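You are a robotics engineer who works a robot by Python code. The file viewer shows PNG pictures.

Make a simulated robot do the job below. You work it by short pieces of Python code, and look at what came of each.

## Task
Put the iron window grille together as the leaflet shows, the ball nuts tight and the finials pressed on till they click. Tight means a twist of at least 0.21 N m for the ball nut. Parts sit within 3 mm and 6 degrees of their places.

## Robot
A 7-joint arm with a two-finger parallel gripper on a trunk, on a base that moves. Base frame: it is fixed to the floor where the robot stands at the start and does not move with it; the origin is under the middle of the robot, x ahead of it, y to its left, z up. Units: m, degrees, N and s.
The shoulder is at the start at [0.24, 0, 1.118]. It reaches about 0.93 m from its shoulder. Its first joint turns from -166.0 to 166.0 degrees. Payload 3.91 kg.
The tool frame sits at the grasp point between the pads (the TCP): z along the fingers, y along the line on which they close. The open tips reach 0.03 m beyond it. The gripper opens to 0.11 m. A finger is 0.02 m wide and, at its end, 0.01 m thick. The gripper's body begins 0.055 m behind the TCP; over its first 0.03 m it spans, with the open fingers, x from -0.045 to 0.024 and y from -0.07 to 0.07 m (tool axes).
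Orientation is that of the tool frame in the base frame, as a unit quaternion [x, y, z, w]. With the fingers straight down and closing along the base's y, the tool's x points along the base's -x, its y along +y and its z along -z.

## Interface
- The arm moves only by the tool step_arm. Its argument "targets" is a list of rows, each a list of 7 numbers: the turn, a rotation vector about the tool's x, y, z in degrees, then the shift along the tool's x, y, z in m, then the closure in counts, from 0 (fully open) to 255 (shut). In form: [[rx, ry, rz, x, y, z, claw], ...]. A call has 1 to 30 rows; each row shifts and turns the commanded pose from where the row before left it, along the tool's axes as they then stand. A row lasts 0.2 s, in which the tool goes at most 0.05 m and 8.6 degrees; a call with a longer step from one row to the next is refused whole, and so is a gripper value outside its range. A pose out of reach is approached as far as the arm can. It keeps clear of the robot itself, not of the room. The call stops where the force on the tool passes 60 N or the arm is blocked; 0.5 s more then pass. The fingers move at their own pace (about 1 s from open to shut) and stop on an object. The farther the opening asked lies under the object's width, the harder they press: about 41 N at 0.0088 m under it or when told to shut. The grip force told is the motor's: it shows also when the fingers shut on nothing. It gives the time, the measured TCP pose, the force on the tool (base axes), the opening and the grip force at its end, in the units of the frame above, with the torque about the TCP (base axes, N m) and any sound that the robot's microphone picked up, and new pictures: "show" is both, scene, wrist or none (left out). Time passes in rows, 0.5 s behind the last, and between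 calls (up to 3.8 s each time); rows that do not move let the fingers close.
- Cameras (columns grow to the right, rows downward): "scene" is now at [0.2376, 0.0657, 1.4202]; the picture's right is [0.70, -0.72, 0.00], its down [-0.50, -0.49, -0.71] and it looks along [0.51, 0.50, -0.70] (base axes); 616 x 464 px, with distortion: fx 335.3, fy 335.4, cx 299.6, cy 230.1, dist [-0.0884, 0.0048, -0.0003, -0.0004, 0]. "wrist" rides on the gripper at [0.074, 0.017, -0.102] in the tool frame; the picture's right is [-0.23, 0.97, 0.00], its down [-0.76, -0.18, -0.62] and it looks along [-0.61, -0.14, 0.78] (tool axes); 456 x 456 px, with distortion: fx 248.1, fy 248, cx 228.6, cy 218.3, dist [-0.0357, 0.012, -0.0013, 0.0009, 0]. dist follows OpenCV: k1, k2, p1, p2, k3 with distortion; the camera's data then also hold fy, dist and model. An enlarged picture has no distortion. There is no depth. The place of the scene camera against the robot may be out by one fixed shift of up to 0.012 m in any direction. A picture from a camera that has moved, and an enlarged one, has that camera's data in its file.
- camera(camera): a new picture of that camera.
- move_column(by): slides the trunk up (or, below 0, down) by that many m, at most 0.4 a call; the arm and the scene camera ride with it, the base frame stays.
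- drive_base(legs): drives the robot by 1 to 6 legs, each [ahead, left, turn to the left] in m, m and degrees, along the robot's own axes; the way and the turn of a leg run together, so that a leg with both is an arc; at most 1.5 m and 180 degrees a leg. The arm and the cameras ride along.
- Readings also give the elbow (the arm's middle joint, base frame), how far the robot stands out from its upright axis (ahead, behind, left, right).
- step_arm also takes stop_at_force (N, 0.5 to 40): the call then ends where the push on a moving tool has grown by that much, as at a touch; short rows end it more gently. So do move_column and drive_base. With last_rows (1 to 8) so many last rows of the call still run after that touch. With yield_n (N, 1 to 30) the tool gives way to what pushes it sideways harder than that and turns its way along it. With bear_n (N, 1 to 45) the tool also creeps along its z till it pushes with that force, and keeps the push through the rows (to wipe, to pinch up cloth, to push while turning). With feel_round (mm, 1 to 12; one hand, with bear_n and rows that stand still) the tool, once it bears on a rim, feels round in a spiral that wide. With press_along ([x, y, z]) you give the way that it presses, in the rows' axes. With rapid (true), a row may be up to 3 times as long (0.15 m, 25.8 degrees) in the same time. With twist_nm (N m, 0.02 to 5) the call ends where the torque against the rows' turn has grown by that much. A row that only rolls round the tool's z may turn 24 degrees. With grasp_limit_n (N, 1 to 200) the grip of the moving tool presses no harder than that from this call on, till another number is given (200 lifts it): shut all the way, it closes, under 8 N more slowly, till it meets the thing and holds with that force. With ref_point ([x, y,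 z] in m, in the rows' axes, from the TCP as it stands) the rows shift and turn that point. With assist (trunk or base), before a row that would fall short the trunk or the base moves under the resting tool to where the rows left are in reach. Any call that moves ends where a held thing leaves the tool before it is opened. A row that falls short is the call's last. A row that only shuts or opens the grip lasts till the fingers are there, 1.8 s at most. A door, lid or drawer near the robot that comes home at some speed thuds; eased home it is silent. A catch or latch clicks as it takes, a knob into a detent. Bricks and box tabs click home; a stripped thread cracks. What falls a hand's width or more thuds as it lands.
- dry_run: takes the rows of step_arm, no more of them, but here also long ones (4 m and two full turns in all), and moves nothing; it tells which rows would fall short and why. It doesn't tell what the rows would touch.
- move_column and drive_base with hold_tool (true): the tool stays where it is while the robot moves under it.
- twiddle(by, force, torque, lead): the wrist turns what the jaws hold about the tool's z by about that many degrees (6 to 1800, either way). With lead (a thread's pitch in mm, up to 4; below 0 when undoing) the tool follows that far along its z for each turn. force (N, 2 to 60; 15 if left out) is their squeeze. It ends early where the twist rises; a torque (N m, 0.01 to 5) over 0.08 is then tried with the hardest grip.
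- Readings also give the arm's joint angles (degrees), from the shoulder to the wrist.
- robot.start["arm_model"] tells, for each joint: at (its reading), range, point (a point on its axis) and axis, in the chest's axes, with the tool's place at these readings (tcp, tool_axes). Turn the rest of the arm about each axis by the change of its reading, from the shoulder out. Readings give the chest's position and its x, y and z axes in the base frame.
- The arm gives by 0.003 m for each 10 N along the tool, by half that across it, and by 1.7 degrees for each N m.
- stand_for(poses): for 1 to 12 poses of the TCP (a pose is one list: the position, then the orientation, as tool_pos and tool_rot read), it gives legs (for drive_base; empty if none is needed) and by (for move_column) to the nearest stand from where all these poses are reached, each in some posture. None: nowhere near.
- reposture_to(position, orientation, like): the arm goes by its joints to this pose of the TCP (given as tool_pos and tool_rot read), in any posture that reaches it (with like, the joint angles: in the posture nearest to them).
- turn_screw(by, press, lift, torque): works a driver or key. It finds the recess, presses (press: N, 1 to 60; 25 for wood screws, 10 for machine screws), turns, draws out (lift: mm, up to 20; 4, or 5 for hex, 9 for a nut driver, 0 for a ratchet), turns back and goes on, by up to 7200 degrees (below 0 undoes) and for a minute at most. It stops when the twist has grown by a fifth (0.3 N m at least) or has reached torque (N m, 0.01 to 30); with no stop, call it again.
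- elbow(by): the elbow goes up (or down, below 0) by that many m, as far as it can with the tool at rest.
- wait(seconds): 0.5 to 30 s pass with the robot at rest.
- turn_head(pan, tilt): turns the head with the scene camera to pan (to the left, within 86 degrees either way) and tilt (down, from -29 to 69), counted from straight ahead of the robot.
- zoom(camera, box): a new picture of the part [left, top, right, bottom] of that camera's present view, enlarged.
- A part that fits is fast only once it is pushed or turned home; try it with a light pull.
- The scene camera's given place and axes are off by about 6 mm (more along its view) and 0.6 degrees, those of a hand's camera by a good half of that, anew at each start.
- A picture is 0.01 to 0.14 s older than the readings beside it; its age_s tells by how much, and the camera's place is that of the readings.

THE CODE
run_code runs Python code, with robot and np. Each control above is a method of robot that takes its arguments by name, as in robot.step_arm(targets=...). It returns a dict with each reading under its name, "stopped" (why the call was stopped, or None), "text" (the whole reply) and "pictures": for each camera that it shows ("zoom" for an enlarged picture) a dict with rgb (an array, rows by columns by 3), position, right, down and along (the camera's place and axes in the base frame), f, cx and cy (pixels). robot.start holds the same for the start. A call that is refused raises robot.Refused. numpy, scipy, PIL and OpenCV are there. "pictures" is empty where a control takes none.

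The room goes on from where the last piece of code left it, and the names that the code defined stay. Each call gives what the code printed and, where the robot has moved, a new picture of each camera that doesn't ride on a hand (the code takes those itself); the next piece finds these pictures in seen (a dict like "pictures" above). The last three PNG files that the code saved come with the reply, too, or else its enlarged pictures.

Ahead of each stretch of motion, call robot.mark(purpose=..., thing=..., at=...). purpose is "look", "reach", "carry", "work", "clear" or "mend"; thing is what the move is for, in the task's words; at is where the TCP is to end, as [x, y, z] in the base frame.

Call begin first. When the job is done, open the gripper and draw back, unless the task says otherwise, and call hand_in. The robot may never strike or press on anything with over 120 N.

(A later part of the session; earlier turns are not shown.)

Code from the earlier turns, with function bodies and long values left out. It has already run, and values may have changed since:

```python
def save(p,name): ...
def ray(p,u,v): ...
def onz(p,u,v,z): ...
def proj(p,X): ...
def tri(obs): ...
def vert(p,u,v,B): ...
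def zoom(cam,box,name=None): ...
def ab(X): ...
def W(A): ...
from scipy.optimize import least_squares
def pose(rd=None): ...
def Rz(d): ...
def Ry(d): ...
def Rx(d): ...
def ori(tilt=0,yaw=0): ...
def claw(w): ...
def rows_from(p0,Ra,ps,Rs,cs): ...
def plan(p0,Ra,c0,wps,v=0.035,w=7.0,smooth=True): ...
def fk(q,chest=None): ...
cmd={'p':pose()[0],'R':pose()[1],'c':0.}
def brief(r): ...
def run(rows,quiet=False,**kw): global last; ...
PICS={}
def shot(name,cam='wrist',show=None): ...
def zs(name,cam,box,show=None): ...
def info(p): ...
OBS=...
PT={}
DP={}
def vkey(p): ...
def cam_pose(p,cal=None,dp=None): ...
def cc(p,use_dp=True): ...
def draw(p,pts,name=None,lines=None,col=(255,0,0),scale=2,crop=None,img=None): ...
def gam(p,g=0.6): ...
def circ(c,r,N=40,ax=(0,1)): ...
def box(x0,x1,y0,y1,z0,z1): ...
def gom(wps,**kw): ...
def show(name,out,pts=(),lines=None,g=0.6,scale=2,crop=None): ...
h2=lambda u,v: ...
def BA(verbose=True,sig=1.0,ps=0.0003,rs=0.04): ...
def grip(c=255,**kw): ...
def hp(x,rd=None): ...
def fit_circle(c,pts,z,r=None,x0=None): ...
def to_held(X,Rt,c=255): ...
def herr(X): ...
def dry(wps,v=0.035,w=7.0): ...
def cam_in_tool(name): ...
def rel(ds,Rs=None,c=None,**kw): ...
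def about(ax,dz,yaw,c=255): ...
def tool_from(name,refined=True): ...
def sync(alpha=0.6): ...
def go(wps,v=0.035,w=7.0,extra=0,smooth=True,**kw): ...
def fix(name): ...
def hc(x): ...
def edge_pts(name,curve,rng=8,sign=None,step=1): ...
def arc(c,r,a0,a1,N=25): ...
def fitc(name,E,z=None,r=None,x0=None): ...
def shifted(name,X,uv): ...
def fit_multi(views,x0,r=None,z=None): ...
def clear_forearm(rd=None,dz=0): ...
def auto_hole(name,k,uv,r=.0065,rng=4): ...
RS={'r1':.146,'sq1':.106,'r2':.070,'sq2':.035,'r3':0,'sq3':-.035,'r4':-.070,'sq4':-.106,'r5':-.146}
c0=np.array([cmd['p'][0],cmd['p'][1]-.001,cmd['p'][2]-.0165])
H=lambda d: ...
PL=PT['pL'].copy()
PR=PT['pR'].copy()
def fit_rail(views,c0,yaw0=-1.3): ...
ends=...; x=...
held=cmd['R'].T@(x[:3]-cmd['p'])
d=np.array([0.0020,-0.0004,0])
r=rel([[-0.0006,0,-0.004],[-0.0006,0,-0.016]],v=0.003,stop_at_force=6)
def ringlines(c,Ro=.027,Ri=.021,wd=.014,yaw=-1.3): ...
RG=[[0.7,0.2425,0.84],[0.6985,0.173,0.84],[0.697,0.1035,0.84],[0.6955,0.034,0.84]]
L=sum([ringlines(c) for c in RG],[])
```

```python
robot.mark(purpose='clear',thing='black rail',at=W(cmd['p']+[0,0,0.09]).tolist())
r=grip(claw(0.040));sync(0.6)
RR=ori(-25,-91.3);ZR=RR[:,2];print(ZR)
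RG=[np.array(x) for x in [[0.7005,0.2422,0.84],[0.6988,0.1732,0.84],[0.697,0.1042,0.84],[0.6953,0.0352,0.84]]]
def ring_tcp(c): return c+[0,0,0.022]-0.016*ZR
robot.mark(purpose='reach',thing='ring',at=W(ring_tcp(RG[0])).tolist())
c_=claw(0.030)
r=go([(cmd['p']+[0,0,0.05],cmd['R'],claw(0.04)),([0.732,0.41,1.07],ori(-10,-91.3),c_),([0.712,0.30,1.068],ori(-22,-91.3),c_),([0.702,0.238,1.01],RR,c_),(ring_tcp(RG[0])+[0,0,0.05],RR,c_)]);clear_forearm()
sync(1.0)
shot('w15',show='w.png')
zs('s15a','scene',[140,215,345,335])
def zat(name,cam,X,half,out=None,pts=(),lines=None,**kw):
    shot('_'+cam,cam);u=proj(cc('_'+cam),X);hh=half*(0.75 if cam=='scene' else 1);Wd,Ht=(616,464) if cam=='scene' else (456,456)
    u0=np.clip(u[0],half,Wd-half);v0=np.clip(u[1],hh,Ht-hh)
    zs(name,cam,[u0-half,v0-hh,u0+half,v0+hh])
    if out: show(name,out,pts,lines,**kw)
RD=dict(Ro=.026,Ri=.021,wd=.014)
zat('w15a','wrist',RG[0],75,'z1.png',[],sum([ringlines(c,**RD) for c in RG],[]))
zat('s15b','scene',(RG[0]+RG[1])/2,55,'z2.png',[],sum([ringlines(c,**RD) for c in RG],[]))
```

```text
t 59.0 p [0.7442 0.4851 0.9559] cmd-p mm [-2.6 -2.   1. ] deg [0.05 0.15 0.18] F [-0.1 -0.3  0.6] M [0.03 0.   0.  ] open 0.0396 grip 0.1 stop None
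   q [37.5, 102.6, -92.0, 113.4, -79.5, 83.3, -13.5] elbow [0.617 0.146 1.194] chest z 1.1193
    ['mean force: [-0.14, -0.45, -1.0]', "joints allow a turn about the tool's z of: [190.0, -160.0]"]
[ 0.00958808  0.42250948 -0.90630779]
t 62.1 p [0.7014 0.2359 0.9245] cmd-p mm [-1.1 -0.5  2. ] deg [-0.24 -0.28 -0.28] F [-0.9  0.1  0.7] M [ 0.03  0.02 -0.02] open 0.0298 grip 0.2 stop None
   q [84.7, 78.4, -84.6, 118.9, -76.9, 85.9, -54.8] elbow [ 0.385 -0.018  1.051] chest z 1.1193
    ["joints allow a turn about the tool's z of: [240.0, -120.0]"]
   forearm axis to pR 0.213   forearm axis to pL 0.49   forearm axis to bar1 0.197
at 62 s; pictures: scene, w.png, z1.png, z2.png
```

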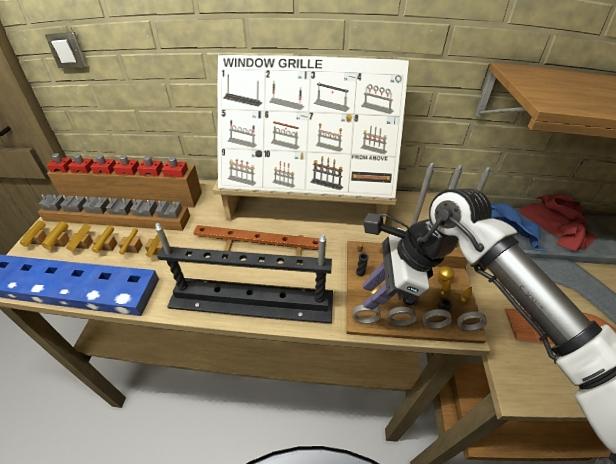

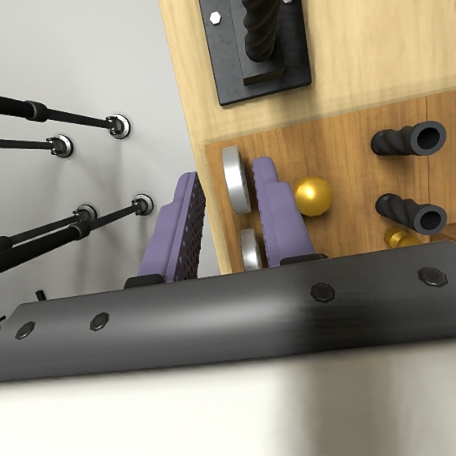

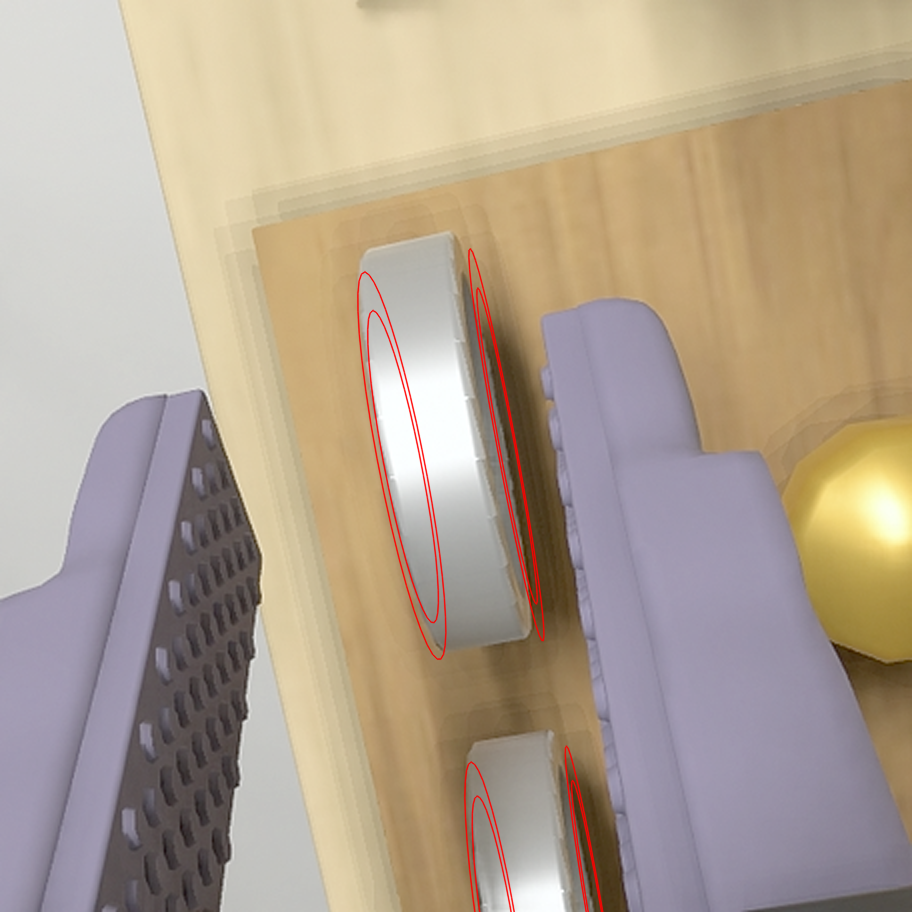

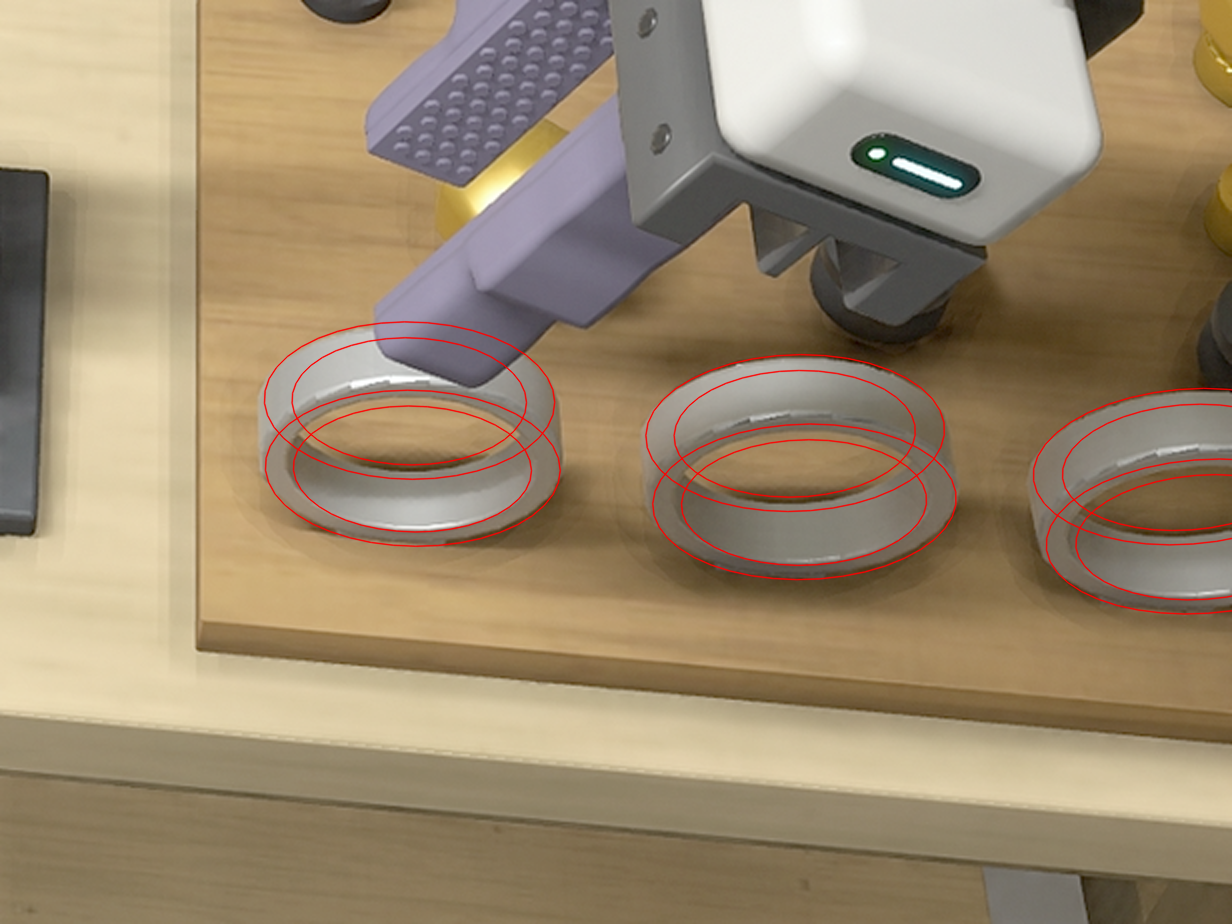

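```python
zs('w15b','wrist',[356,110,456,250]);zs('w15c','wrist',[180,0,280,100])
for k in ('short1','short2'): auto_hole('w15b',k,proj(cc('w15b'),PT[k]),rng=8)
show('w15c','z1.png',[PT['screwR']],scale=1)
zs('s15c','scene',[150,230,255,325]);zs('s15d','scene',[235,235,340,325])
ZT=0.941;PC=(PL+PR)/2;ub=(PL-PR)*[1,1,0];ub/=np.linalg.norm(ub)
HO={k:np.array([PC[0],PC[1],ZT])+ub*s for k,s in RS.items()}
pts=list(HO.values())+[PT[k] for k in ('pL','pR','h1','h2','h3','screwL','screwR')]
show('s15c','z2.png',pts);show('s15d','z3.png',pts)
```

```text
w15b short1 r 0.00664 res 0.011 du [-4.7 -5.8]
   w15b short2 r 0.00664 res 0.019 du [-4.1 -4.1]
at 62 s; pictures: z1.png, z2.png, z3.png
```

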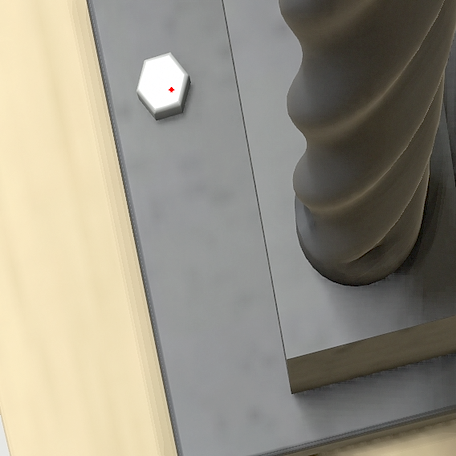

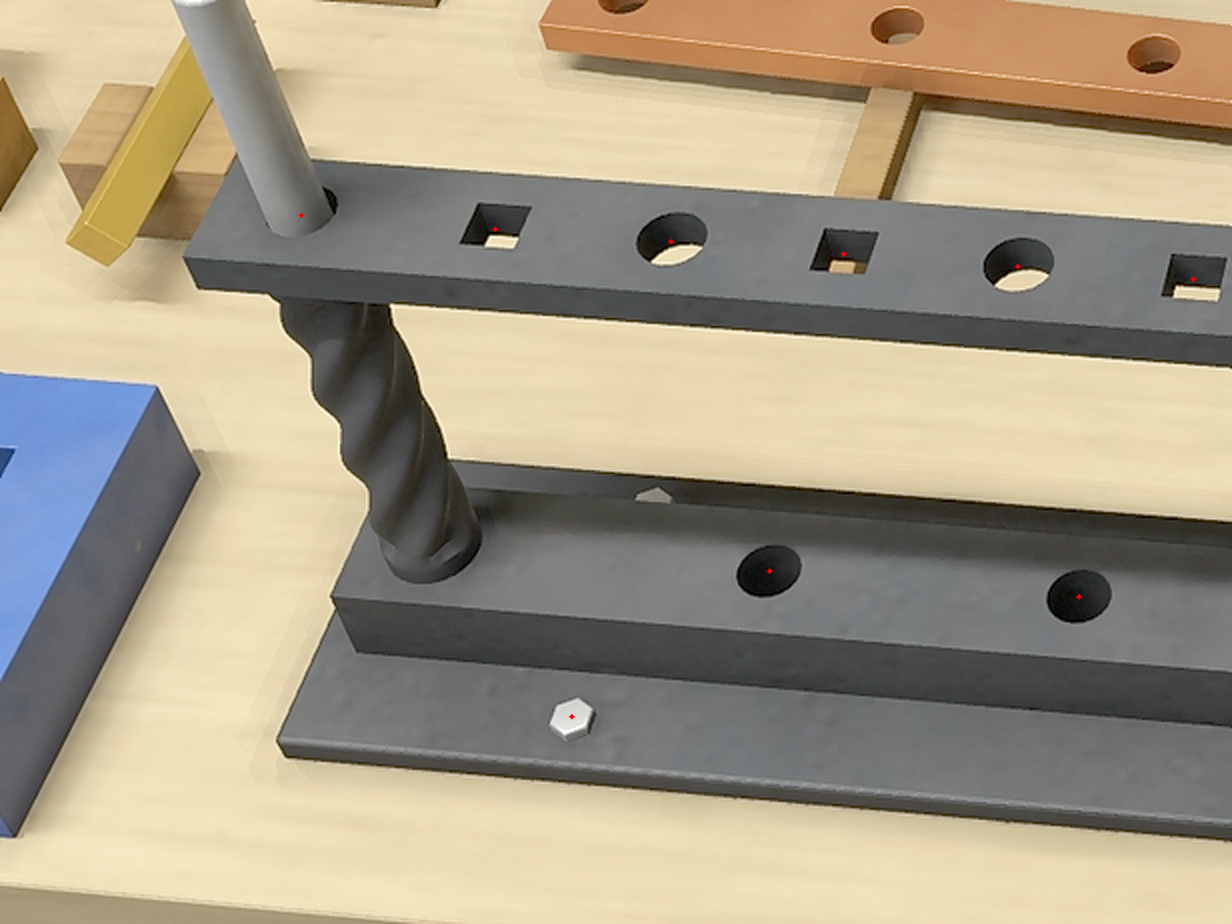

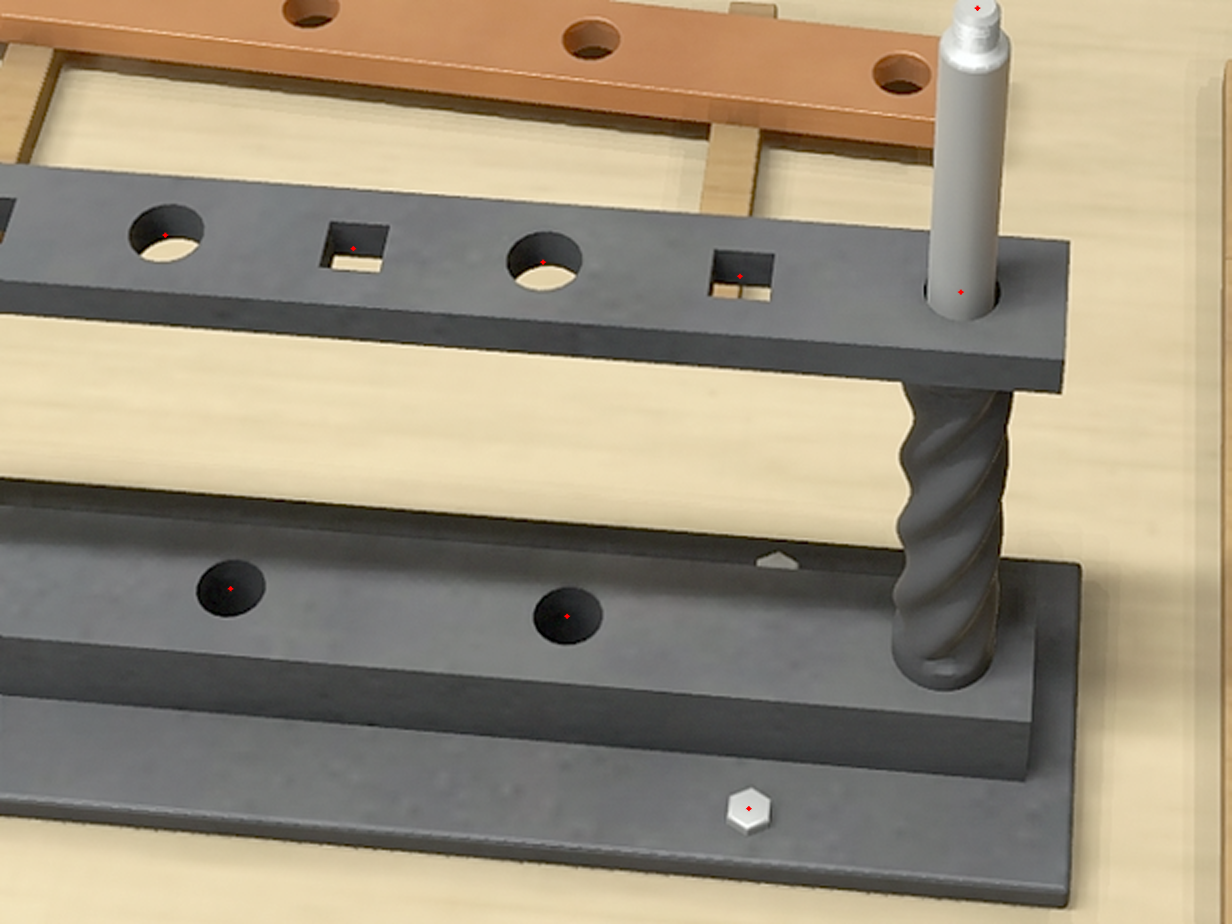

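```python
def locate(name,ps=0.0007,rs=0.06,extra=None):
    key=vkey(PICS[name]);ims=[i for i in OBS if vkey(PICS[i])==key]
    def f(x):
        res=[x/np.array([ps]*3+[np.radians(rs)]*3)]
        for i in ims:
            ks=[k for k in OBS[i] if k in PT]
            if not ks: continue
            o,C=cam_pose(PICS[i],dp=x);q=dict(PICS[i]);q.update(position=o,right=C[:,0],down=C[:,1],along=C[:,2])
            res.append((proj(q,np.array([PT[k] for k in ks])).reshape(-1,2)-np.array([OBS[i][k] for k in ks])).ravel()/0.8)
        return np.concatenate(res)
    s=least_squares(f,np.zeros(6),x_scale=0.001);DP[key]=s.x;print('   locate',name,(s.x[:3]*1000).round(1),np.degrees(s.x[3:]).round(2),'max res',np.abs(s.fun[6:]).max().round(1))
OBS['w15c']=dict(screwR=(162.5,83))
OBS['s15c']=H(dict(h1=(769,570.5),h2=(1079,596),screwL=(571,718),c3=(1153.5,53.5),c2=(897,25.5)))
OBS['s15d']=H(dict(h2=(231,588),h3=(568,615.5),screwR=(748.5,808),c5=(901.5,74),c4=(591,38.5)))
BA(['pL','pR'],ps=0.0007,rs=0.06);fix('w15a');PL=PT['pL'].copy();PR=PT['pR'].copy()
ZT=0.941
for nm,d_ in (('s15c',dict(sq1=(496,227),r2=(672,239),sq2=(845,251.5),r3=(1019,264.5),sq3=(1194.5,277.5))),('s15d',dict(r3=(166.5,233),sq3=(354.5,246.5),r4=(544.5,260.5),sq4=(741,275)))):
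    for k,uv in d_.items():
        PT['B'+k]=onz(cc(nm),*h2(*uv),ZT);print(k,PT['B'+k].round(4),((PT['B'+k]-HO[k])*1000).round(1))
c=cc('w15a')
for uv in [(362,255),(453,231),(441,651),(531,636)]: print(onz(c,*h2(*uv),0.8425).round(4))
```

```text
rms px 0.51 worst [(('w2d', 'fin1'), [-3.8, -0.5]), (('wz', 'col1'), [0.6, 2.9]), (('wz', 'col2'), [0.3, 2.8]), (('z2', 'short1'), [-0.3, 2.4]), (('w3a', -1, 1), [2.0, -0.0])]
wrist [-0.3 -0.4  8. ] [-0.07  0.09  0.13] sd [0.3 0.6 0.5] [0.07 0.07 0.07] fin [ 9.4  0.9 28.3]
scene [-0.2  2.   4. ] [ 0.73 -0.    0.74] [ 0.7 -2.5 -3.8] max dp 0.00095
pL [0.7451 0.6275 1.0148] [1.  0.5 1. ]
pR [0.7385 0.3355 1.0142] [0.8 0.4 0.9]
   fix mm [0.  0.2 0.1] vs reading [-0.5  1.   0.4] [-0.01  0.01 -0.01]
sq1 [0.745  0.5877 0.941 ] [ 0.7  0.2 -0. ]
r2 [0.7444 0.5517 0.941 ] [0.8 0.2 0. ]
sq2 [0.7435 0.5166 0.941 ] [0.8 0.1 0. ]
r3 [0.7426 0.4815 0.941 ] [0.6 0.1 0. ]
sq3 [0.7417 0.4465 0.941 ] [ 0.5  0.1 -0. ]
r3 [0.7426 0.4815 0.941 ] [0.6 0.1 0. ]
sq3 [0.7418 0.4465 0.941 ] [0.6 0.1 0. ]
r4 [0.7409 0.4115 0.941 ] [ 0.4 -0.   0. ]
sq4 [0.74   0.3755 0.941 ] [0.3 0.  0. ]
[0.695  0.2694 0.8425]
[0.7071 0.2696 0.8425]
[0.6935 0.2164 0.8425]
[0.7059 0.2159 0.8425]
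at 62 s; pictures: none, as the robot has not moved
```

```python
RG=[np.array([0.7004,0.2428,0.8405])-ub*0.0693*i for i in range(4)]
def pick_ring(c,key):
    global held
    r=go([(ring_tcp(c)+[0,0,0.02],RR,cmd['c']),(ring_tcp(c),RR,cmd['c'])],v=0.02)
    r=grip(255);sync(0.4)
    pg=cmd['p'].copy();held=cmd['R'].T@(c-pg);held[1]=0
    X=PT[key];tg=np.array([X[0],X[1],0.987])-RR@held
    robot.mark(purpose='carry',thing='ring',at=W(tg-[0,0,0.018]).tolist())
    wp=[(pg+[0,0,0.04],RR,255),([0.703,max(pg[1]+0.02,0.235) if pg[1]>0.15 else 0.19,1.04],RR,255),([0.718,0.31,1.115],RR,255)]
    if tg[1]>0.43: wp+=[([tg[0]-0.004,tg[1]-0.045,1.105],RR,255)]
    else: wp+=[([tg[0]-0.004,tg[1]-0.004,1.10],RR,255)]
    r=go(wp+[(tg+[0,0,0.018],RR,255),(tg,RR,255)],v=0.04,extra=1);sync(1.0);clear_forearm()
pick_ring(RG[0],'Bsq1')
RD=dict(Ro=.0266,Ri=.0215,wd=.013)
BP=[PT[k] for k in PT if k.startswith('B')]
shot('w16',show='w.png')
zat('w16a','wrist',hc(held),110,'z1.png',BP+[PL],ringlines(hc(held),**RD))
zat('s16a','scene',hc(held)-[0,0,0.01],52,'z2.png',BP+[PL],ringlines(hc(held),**RD))
```

```text
t 63.1 p [0.7001 0.234  0.8771] cmd-p mm [ 0.2  2.  -0.1] deg [-0.27  0.4   0.46] F [-0.2  0.4 -0.5] M [-0.03  0.03  0.  ] open 0.0298 grip 0.1 stop None
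   q [86.4, 75.1, -90.2, 118.7, -82.4, 82.7, -57.0] elbow [ 0.371 -0.014  1.027] chest z 1.1193
    ["joints allow a turn about the tool's z of: [250.0, -110.0]"]
t 64.1 p [0.7001 0.2341 0.8772] cmd-p mm [ 0.1  1.9 -0.2] deg [-0.27  0.4   0.46] F [-0.3 -0.1  1. ] M [-0.02 -0.03 -0.01] open 0.0116 grip 41.2 stop None
   q [86.4, 75.1, -90.2, 118.7, -82.4, 82.7, -57.0] elbow [ 0.371 -0.014  1.027] chest z 1.1193
    ['mean force: [0.16, 0.01, 0.0]', "joints allow a turn about the tool's z of: [250.0, -110.0]"]
t 68.1 p [0.7427 0.5806 1.0252] cmd-p mm [ 2.2 -0.4 -1.3] deg [0.   0.11 0.06] F [-0.5 -0.4 -1.6] M [-0.01  0.03 -0.01] open 0.0115 grip 41.1 stop None
   q [36.2, 100.1, -83.1, 111.6, -72.6, 68.3, -13.3] elbow [0.621 0.152 1.188] chest z 1.1193
    ["joints allow a turn about the tool's z of: [200.0, -160.0]"]
   forearm axis to pR 0.192   forearm axis to pL 0.237   forearm axis to bar1 0.289
at 68 s; pictures: scene, w.png, z1.png, z2.png
```

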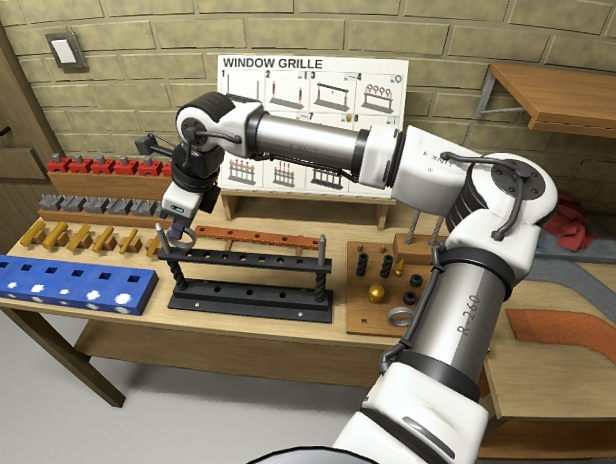

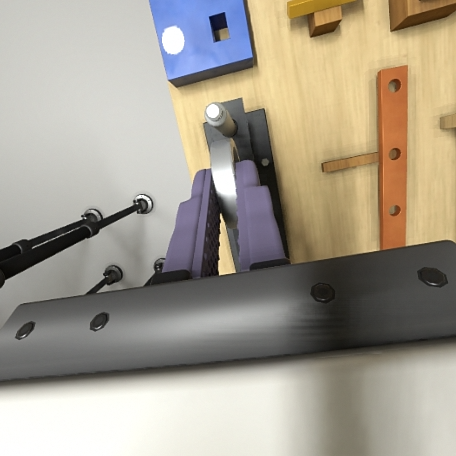

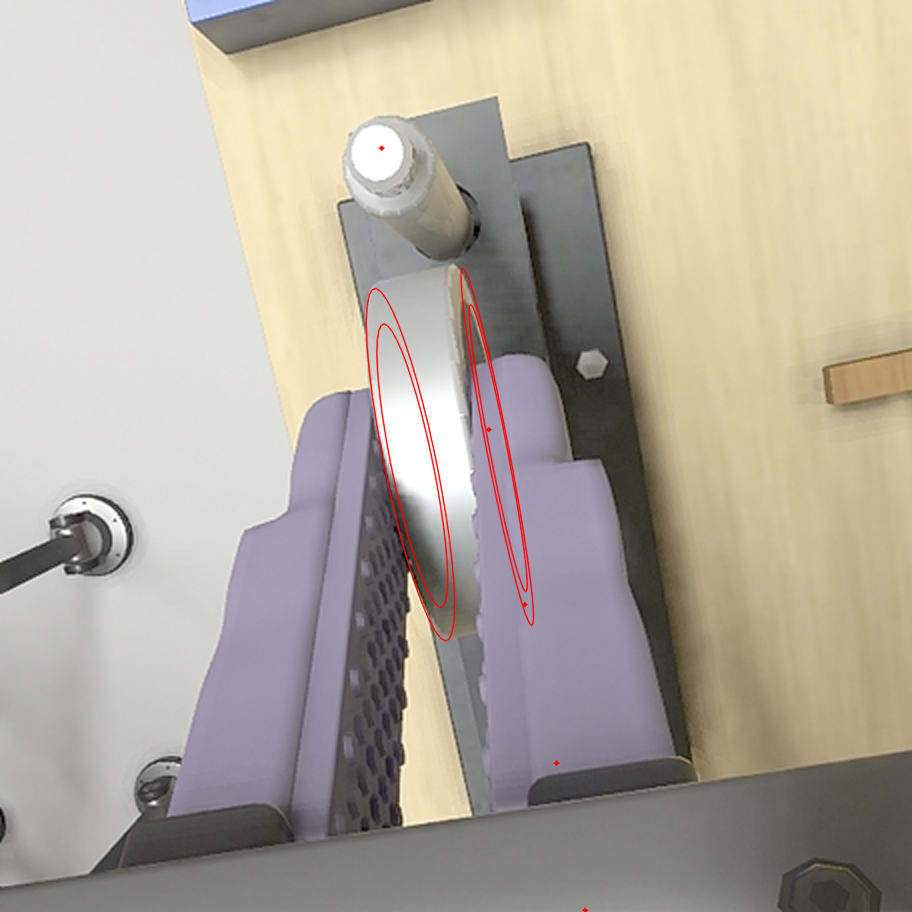

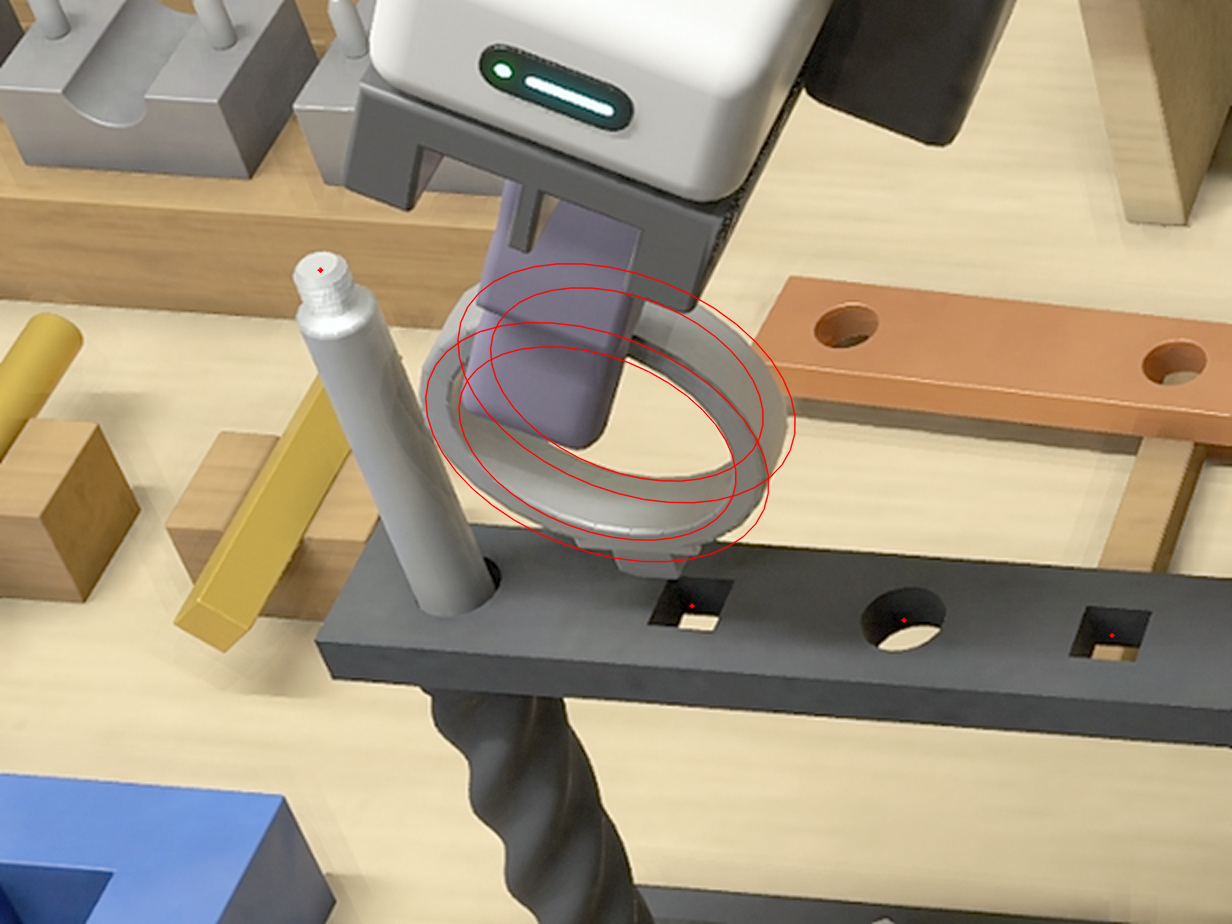

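```python
def auto_marks(name,keys,cam='wrist',half=50,rng=10):
    """find known round holes in fresh enlarged pictures"""
    shot('_'+cam,cam);n_=0
    for k in keys:
        u=proj(cc('_'+cam),PT[k])
        if not(12<u[0]<(444 if cam=='wrist' else 604) and 12<u[1]<(250 if cam=='wrist' else 450)): continue
        nm=f'{name}_{k}';zat(nm,cam,PT[k],half);auto_hole(nm,k,proj(cc(nm),PT[k]),r=.007,rng=rng);n_+=1
    return n_
OBS['w16a']=H(dict(pL=(377,152)))
auto_marks('w16',['c1','c2','c3'],rng=7)
locate('w16a');fix('w16a')
OBS['s16a']=H(dict(pL=(319.5,268.5),c1=(846,325),c2=(1174,361.5),Br2=(903.5,619),Bsq1=(691,603),Bsq2=(1111,633)));locate('s16a')
def tenon_lines(c,yaw=-1.3,hw=.005,z0=-.0285,z1=-.0365):
    f=lambda x,y,z:np.array(c)+Rz(yaw)@[x,y,z]
    return [[f(-hw,-hw,z0),f(-hw,-hw,z1),f(-hw,hw,z1),f(-hw,hw,z0)],[f(-hw,-hw,z1),f(hw,-hw,z1)]]
RD=dict(Ro=.0266,Ri=.0215,wd=.012)
show('s16a','z1.png',[PT['Bsq1']],None,scale=6,crop=(270,235,390,335));print(hc(held))
show('s16a','z2.png',[PT['Bsq1']],ringlines(hc(held),**RD)+tenon_lines(hc(held)),scale=4,crop=(190,130,420,335))
```

```text
w16_c1 c1 r 0.00704 res 0.083 du [-3.2  3.9]
   w16_c2 c2 r 0.00708 res 0.048 du [-4.   2.6]
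   w16_c3 c3 r 0.00704 res 0.088 du [-2.9  2. ]
   locate w16a [ 0.4 -0.3 -0.4] [ 0.04  0.02 -0.02] max res 0.8
   fix mm [0.4 0.2 0.2] vs reading [0.2 0.  0.1] [0.01 0.   0.07]
   locate s16a [-0.   0.  -0.1] [-0.02  0.01  0.  ] max res 0.5
[0.74305419 0.58809771 0.98835892]
at 68 s; pictures: z1.png, z2.png
```

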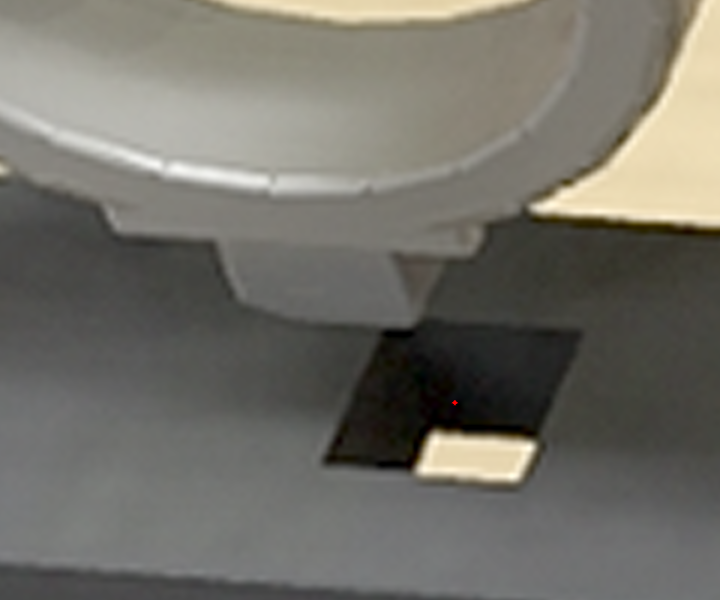

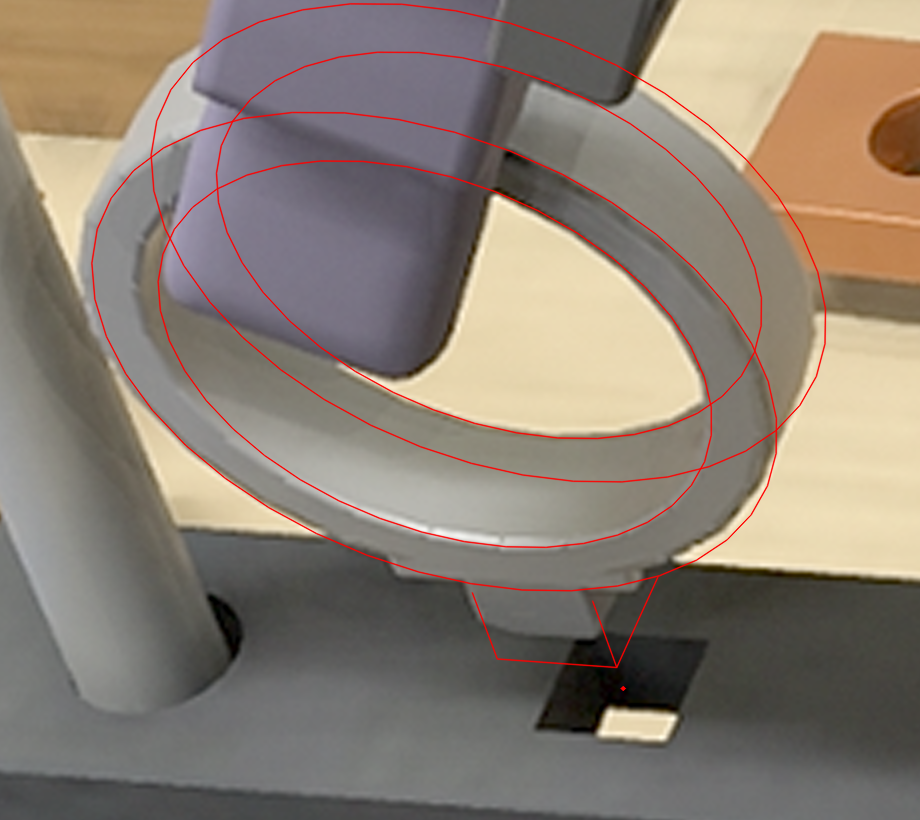

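```python
def hs(u,v,s,crop): return ((u+.5)/s-.5+crop[0],(v+.5)/s-.5+crop[1])
def ona(c,u,v,a0,b0):
    o,d=ray(c,u,v);nn=Rz(-1.3)@[1,0,0];return o+d*((np.array([a0,b0,0])-o)@nn)/(d@nn)
C=hc(held);cs=cc('s16a')
Tn=np.array([ona(cs,*hs(*u,6,(270,235)),C[0]-.005,C[1]) for u in [(216,243),(390,253),(243,307),(412,320)]]);print(Tn.round(4),Tn.mean(0).round(4))
print([onz(cs,*hs(*u,6,(270,235)),ZT).round(4) for u in [(322,464),(520,487),(583,331)]],PT['Bsq1'])
def fit_ring(name,C):
    c=cc(name);f=lambda r_,a0,a1,s:np.array(C)+(Rz(-1.3)@np.stack([np.full(20,s*.006),r_*np.cos(np.radians(np.linspace(a0,a1,20))),r_*np.sin(np.radians(np.linspace(a0,a1,20)))])).T
    return f
cw=cc('w16a');print([onz(cw,*h2(*u),C[2]+.004).round(4) for u in [(375,283),(452,265),(445,637),(475,631)]])
```

```text
[[0.7382 0.5936 0.961 ]
 [0.738  0.5839 0.9612]
 [0.7382 0.5934 0.9559]
 [0.738  0.584  0.9559]] [0.7381 0.5887 0.9585]
[array([0.7401, 0.5935, 0.941 ]), array([0.7392, 0.5821, 0.941 ]), array([0.7507, 0.5822, 0.941 ])] [0.74503442 0.5876576  0.941     ]
[array([0.738 , 0.6154, 0.9924]), array([0.7492, 0.6152, 0.9924]), array([0.7357, 0.5625, 0.9924]), array([0.7404, 0.5624, 0.9924])]
at 68 s; pictures: none, as the robot has not moved
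```

```python
def seat_ring(C,key):
    global held
    held=cmd['R'].T@(np.array(C)-cmd['p']);d=PT[key]-C;d[2]=0;print('corr',(d*1000).round(1))
    dz=0.9655-C[2]
    r=rel([d+[0,0,-0.008],d+[0,0,dz]],v=0.004,stop_at_force=5);print('   ring centre',hp(held).round(4),hc(held).round(4))
seat_ring(np.array([0.7431,0.5886,0.9884]),'Bsq1')
zat('s17a','scene',hc(held)-[0,0,0.01],52,'z2.png',BP,None)
```

```text
corr [ 1.9 -0.9  0. ]
t 69.9 p [0.7443 0.5783 1.0047] cmd-p mm [0.4 1.4 0. ] deg [-0.04 -0.12  0.08] F [-0.3 -0.   0.4] M [0.06 0.06 0.01] open 0.0115 grip 40.7 stop stopped in row 6: the force on the tool changed by as much as was asked; the commanded pose now lies on the row's line, as far along as the tool got
   q [36.4, 98.7, -85.1, 112.0, -74.4, 66.9, -13.7] elbow [0.624 0.151 1.179] chest z 1.1192
    ["joints allow a turn about the tool's z of: [200.0, -160.0]", "stopped in row 6: the force on the tool changed by as much as was asked; the commanded pose now lies on the row's line, as far along as the tool got"]
   ring centre [0.7445 0.5863 0.9678] [0.745  0.5877 0.9678]
at 70 s; pictures: scene, z2.png
```

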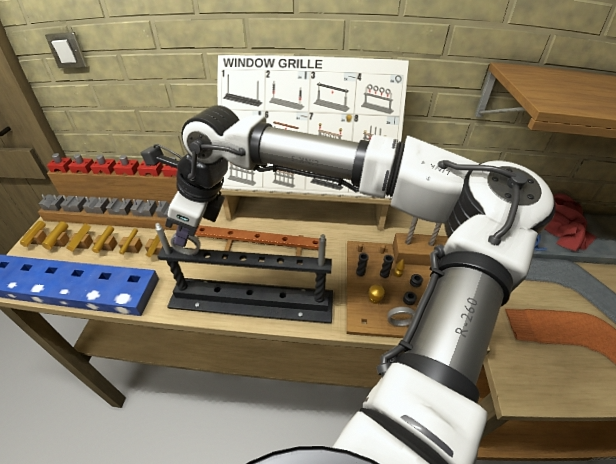

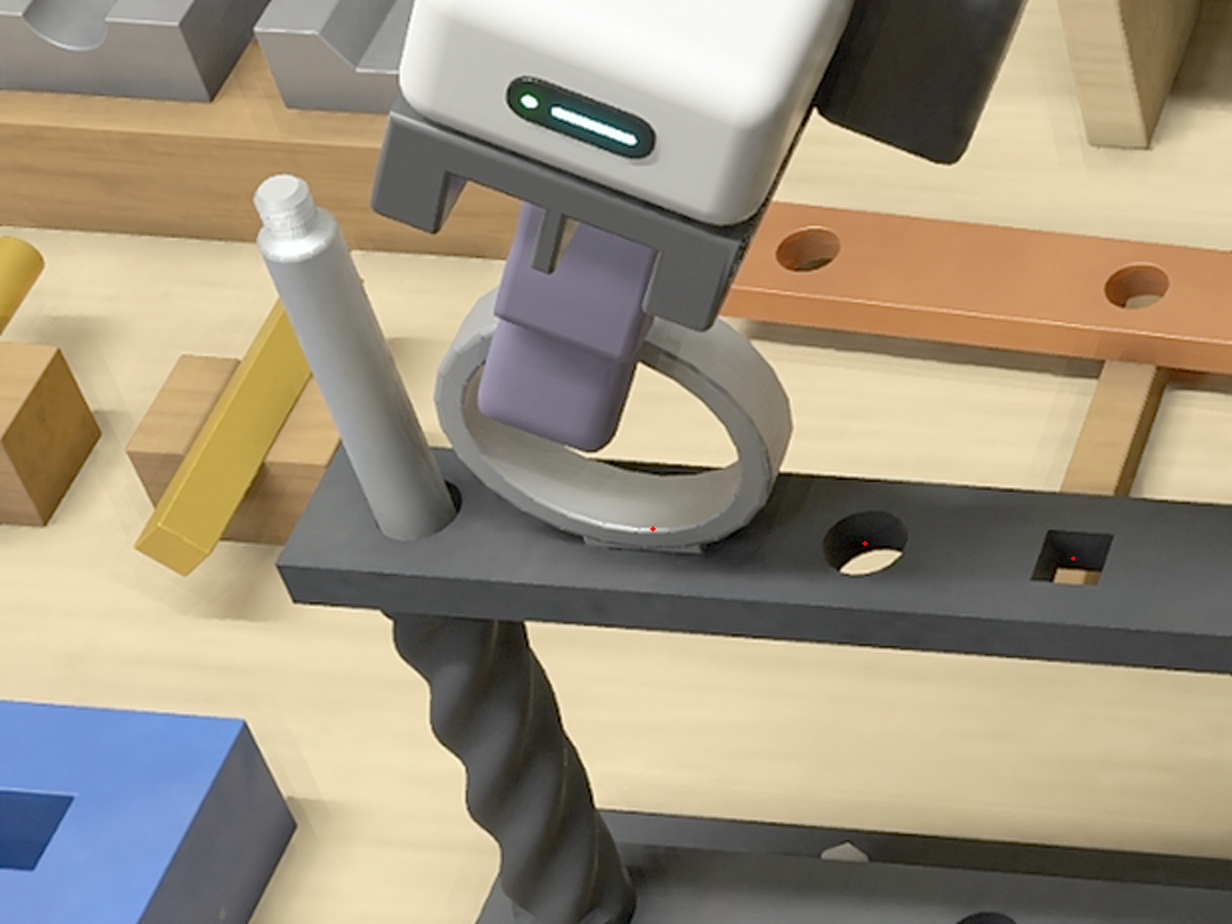

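```python
def fetch_ring(c,comp=np.array([-0.0014,0.0005,0.0014])):
    robot.mark(purpose='clear',thing='ring',at=W(cmd['p']+[0,0,0.06]).tolist())
    c_=claw(0.030);r=grip(c_)
    g=ring_tcp(c)+comp;p=cmd['p'].copy()
    robot.mark(purpose='reach',thing='ring',at=W(g).tolist())
    wp=[(p+[0,0,0.035],RR,c_)]
    if p[1]>0.43: wp+=[([0.735,p[1]-0.07,1.068],RR,c_)]
    else: wp+=[([0.738,p[1]-0.008,1.062],RR,c_)]
    wp+=[([0.715,0.30,1.07],RR,c_),(g+[0.002,0.012,0.11],RR,c_),(g+[0,0,0.035],RR,c_),(g,RR,c_)]
    r=go(wp,v=0.04);sync(1.0);print('   off grasp mm',((ring_tcp(c)-cmd['p'])*1000).round(1))
    zat('wg','wrist',c,90,'z1.png',[],ringlines(c,**RD),scale=1)
fetch_ring(RG[1])
```

```text
t 70.7 p [0.747  0.5786 1.0042] cmd-p mm [-2.2  1.1  0.5] deg [-0.04 -0.12  0.08] F [ 0.1  0.8 -1. ] M [-0.01 -0.04  0.02] open 0.0304 grip 0.0 stop None
   q [36.3, 98.6, -85.1, 111.7, -74.3, 67.0, -13.9] elbow [0.625 0.15  1.179] chest z 1.1193
    ['mean force: [-0.79, -0.15, 0.19]', "joints allow a turn about the tool's z of: [200.0, -160.0]"]
t 74.3 p [0.6996 0.1652 0.878 ] cmd-p mm [-2.3  2.1  0.4] deg [-0.02 -0.05  0.03] F [-0.2 -0.   0.3] M [0.02 0.03 0.02] open 0.0304 grip 0.0 stop None
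   q [90.2, 75.9, -88.8, 111.7, -79.6, 86.7, -67.5] elbow [ 0.347 -0.017  1.034] chest z 1.1193
    ["joints allow a turn about the tool's z of: [250.0, -100.0]"]
   off grasp mm [-1.   1.6 -1.5]
at 74 s; pictures: scene, z1.png
```

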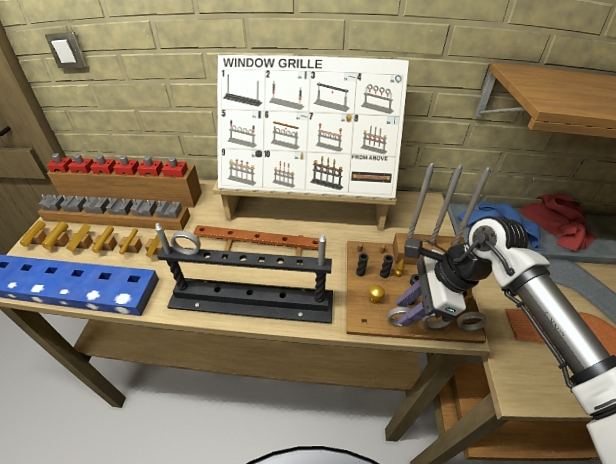

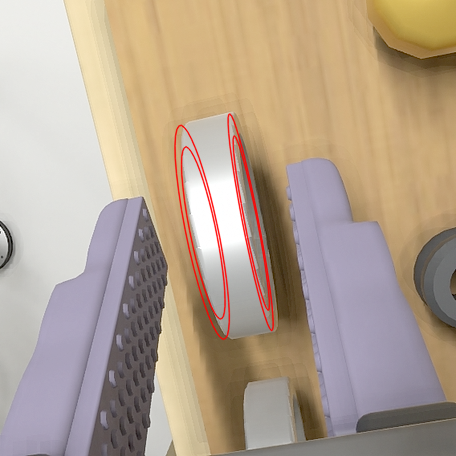

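```python
def tenon_lines(c,yaw=-1.3,hw=.0049,z0=-.0275,z1=-.0325):
    f=lambda x,y,z:np.array(c)+Rz(yaw)@[x,y,z]
    return [[f(-hw,-hw,z0),f(-hw,-hw,z1),f(-hw,hw,z1),f(-hw,hw,z0)]]
def carry_ring(c,key,comp=np.array([0.002,0,-0.001])):
    global held
    r=grip(255)
    pg=cmd['p'].copy();held=cmd['R'].T@(c-pg);held[1]=0
    X=PT[key];tg=np.array([X[0],X[1],0.986])-RR@held+comp
    robot.mark(purpose='carry',thing='ring',at=W(tg-[0,0,0.018]).tolist())
    wp=[(pg+[0,0,0.04],RR,255),([0.703,(pg[1]+0.29)/2,1.04],RR,255),([0.718,0.305,1.115],RR,255)]
    if tg[1]>0.43: wp+=[([tg[0]-0.004,tg[1]-0.035,1.10],RR,255)]
    else: wp+=[([tg[0]-0.003,tg[1]-0.003,1.10],RR,255)]
    r=go(wp+[(tg+[0,0,0.02],RR,255),(tg,RR,255)],v=0.04,extra=1);sync(1.0)
def measure_ring(tag,key):
    C=hc(held)
    zat(tag+'w','wrist',C,110)
    if auto_marks(tag,['c1','c2','c3','c4','c5'],rng=7): locate(tag+'w');fix(tag+'w')
    C=hc(held)
    zat(tag+'s','scene',C-[0,0,0.01],52)
    ks=[k for k in ('Br2','Br3','Br4','h1','h2','h3') if abs(PT[k][1]-PT[key][1])<0.12 and (k[0]=='h' or PT[k][1]<PT[key][1])]
    auto_marks(tag+'s',ks,'scene',52,rng=4);locate(tag+'s')
    c=cc(tag+'s')
    def curve(C,r_,a0,a1,s): 
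        a=np.radians(np.linspace(a0,a1,20));return np.array(C)+(Rz(-1.3)@np.stack([np.full(20,s*.006),r_*np.cos(a),r_*np.sin(a)])).T
    # inner rim of the far face, seen against the table
    show(tag+'w','z1.png',[],ringlines(C,**RD),scale=2)
    u=proj(c,C-[0,0,.008]).astype(int)
    crop=(u[0]-120,u[1]-100,u[0]+120,u[1]+100);show(tag+'s','z2.png',[PT[key]],ringlines(C,**RD)+tenon_lines(C),scale=4,crop=crop);print('crop',crop,'C',C.round(4),'hole',PT[key].round(4))
    return C,crop
carry_ring(RG[1],'Bsq2');C,crop=measure_ring('r18','Bsq2')
```

```text
t 75.3 p [0.6994 0.1652 0.8781] cmd-p mm [0.4 0.  0.4] deg [-0.01 -0.06  0.03] F [ 0.9  0.3 -0.3] M [-0.02 -0.02  0.03] open 0.0116 grip 41.0 stop None
   q [90.3, 75.9, -88.8, 111.8, -79.6, 86.7, -67.5] elbow [ 0.347 -0.017  1.034] chest z 1.1192
    ['mean force: [0.03, 0.24, 0.01]', "joints allow a turn about the tool's z of: [250.0, -100.0]"]
t 78.8 p [0.7462 0.5088 1.0216] cmd-p mm [-0.8 -0.6  1.4] deg [-0.02 -0.05  0.03] F [ 0.1  0.3 -0.8] M [ 0.    0.   -0.01] open 0.0116 grip 41.1 stop None
   q [46.9, 99.5, -82.1, 115.1, -69.4, 69.5, -20.8] elbow [0.582 0.104 1.181] chest z 1.1163
    ["joints allow a turn about the tool's z of: [200.0, -150.0]"]
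   r18_c1 c1 r 0.00692 res 0.07 du [ 7.9 -4.1]
   r18_c2 c2 r 0.00712 res 0.029 du [ 8.1 -3.1]
   r18_c3 c3 r 0.00713 res 0.055 du [ 8.3 -2. ]
   r18_c4 c4 r 0.00703 res 0.065 du [ 8.4 -0.4]
   locate r18w [-1.1  0.2  0.8] [ 0.02 -0.07  0.03] max res 0.7
   fix mm [-1.4  0.5 -0.3] vs reading [-1.5  1.   0.1] [ 0.   -0.04 -0.02]
   r18s_Br3 Br3 r 0.00696 res 0.062 du [-0.2 -0.6]
   r18s_Br4 Br4 r 0.00695 res 0.018 du [-0.4 -0.4]
   r18s_h1 h1 r 0.00712 res 0.038 du [-0.6  0.2]
   r18s_h2 h2 r 0.00711 res 0.046 du [-0.1 -0. ]
   r18s_h3 h3 r 0.0071 res 0.041 du [0.1 0. ]
   locate r18s [0.  0.1 0.2] [0.   0.   0.01] max res 0.4
crop (np.int64(190), np.int64(125), np.int64(430), np.int64(325)) C [0.7449 0.5181 0.9837] hole [0.7435 0.5166 0.941 ]
at 79 s; pictures: scene, z1.png, z2.png
```

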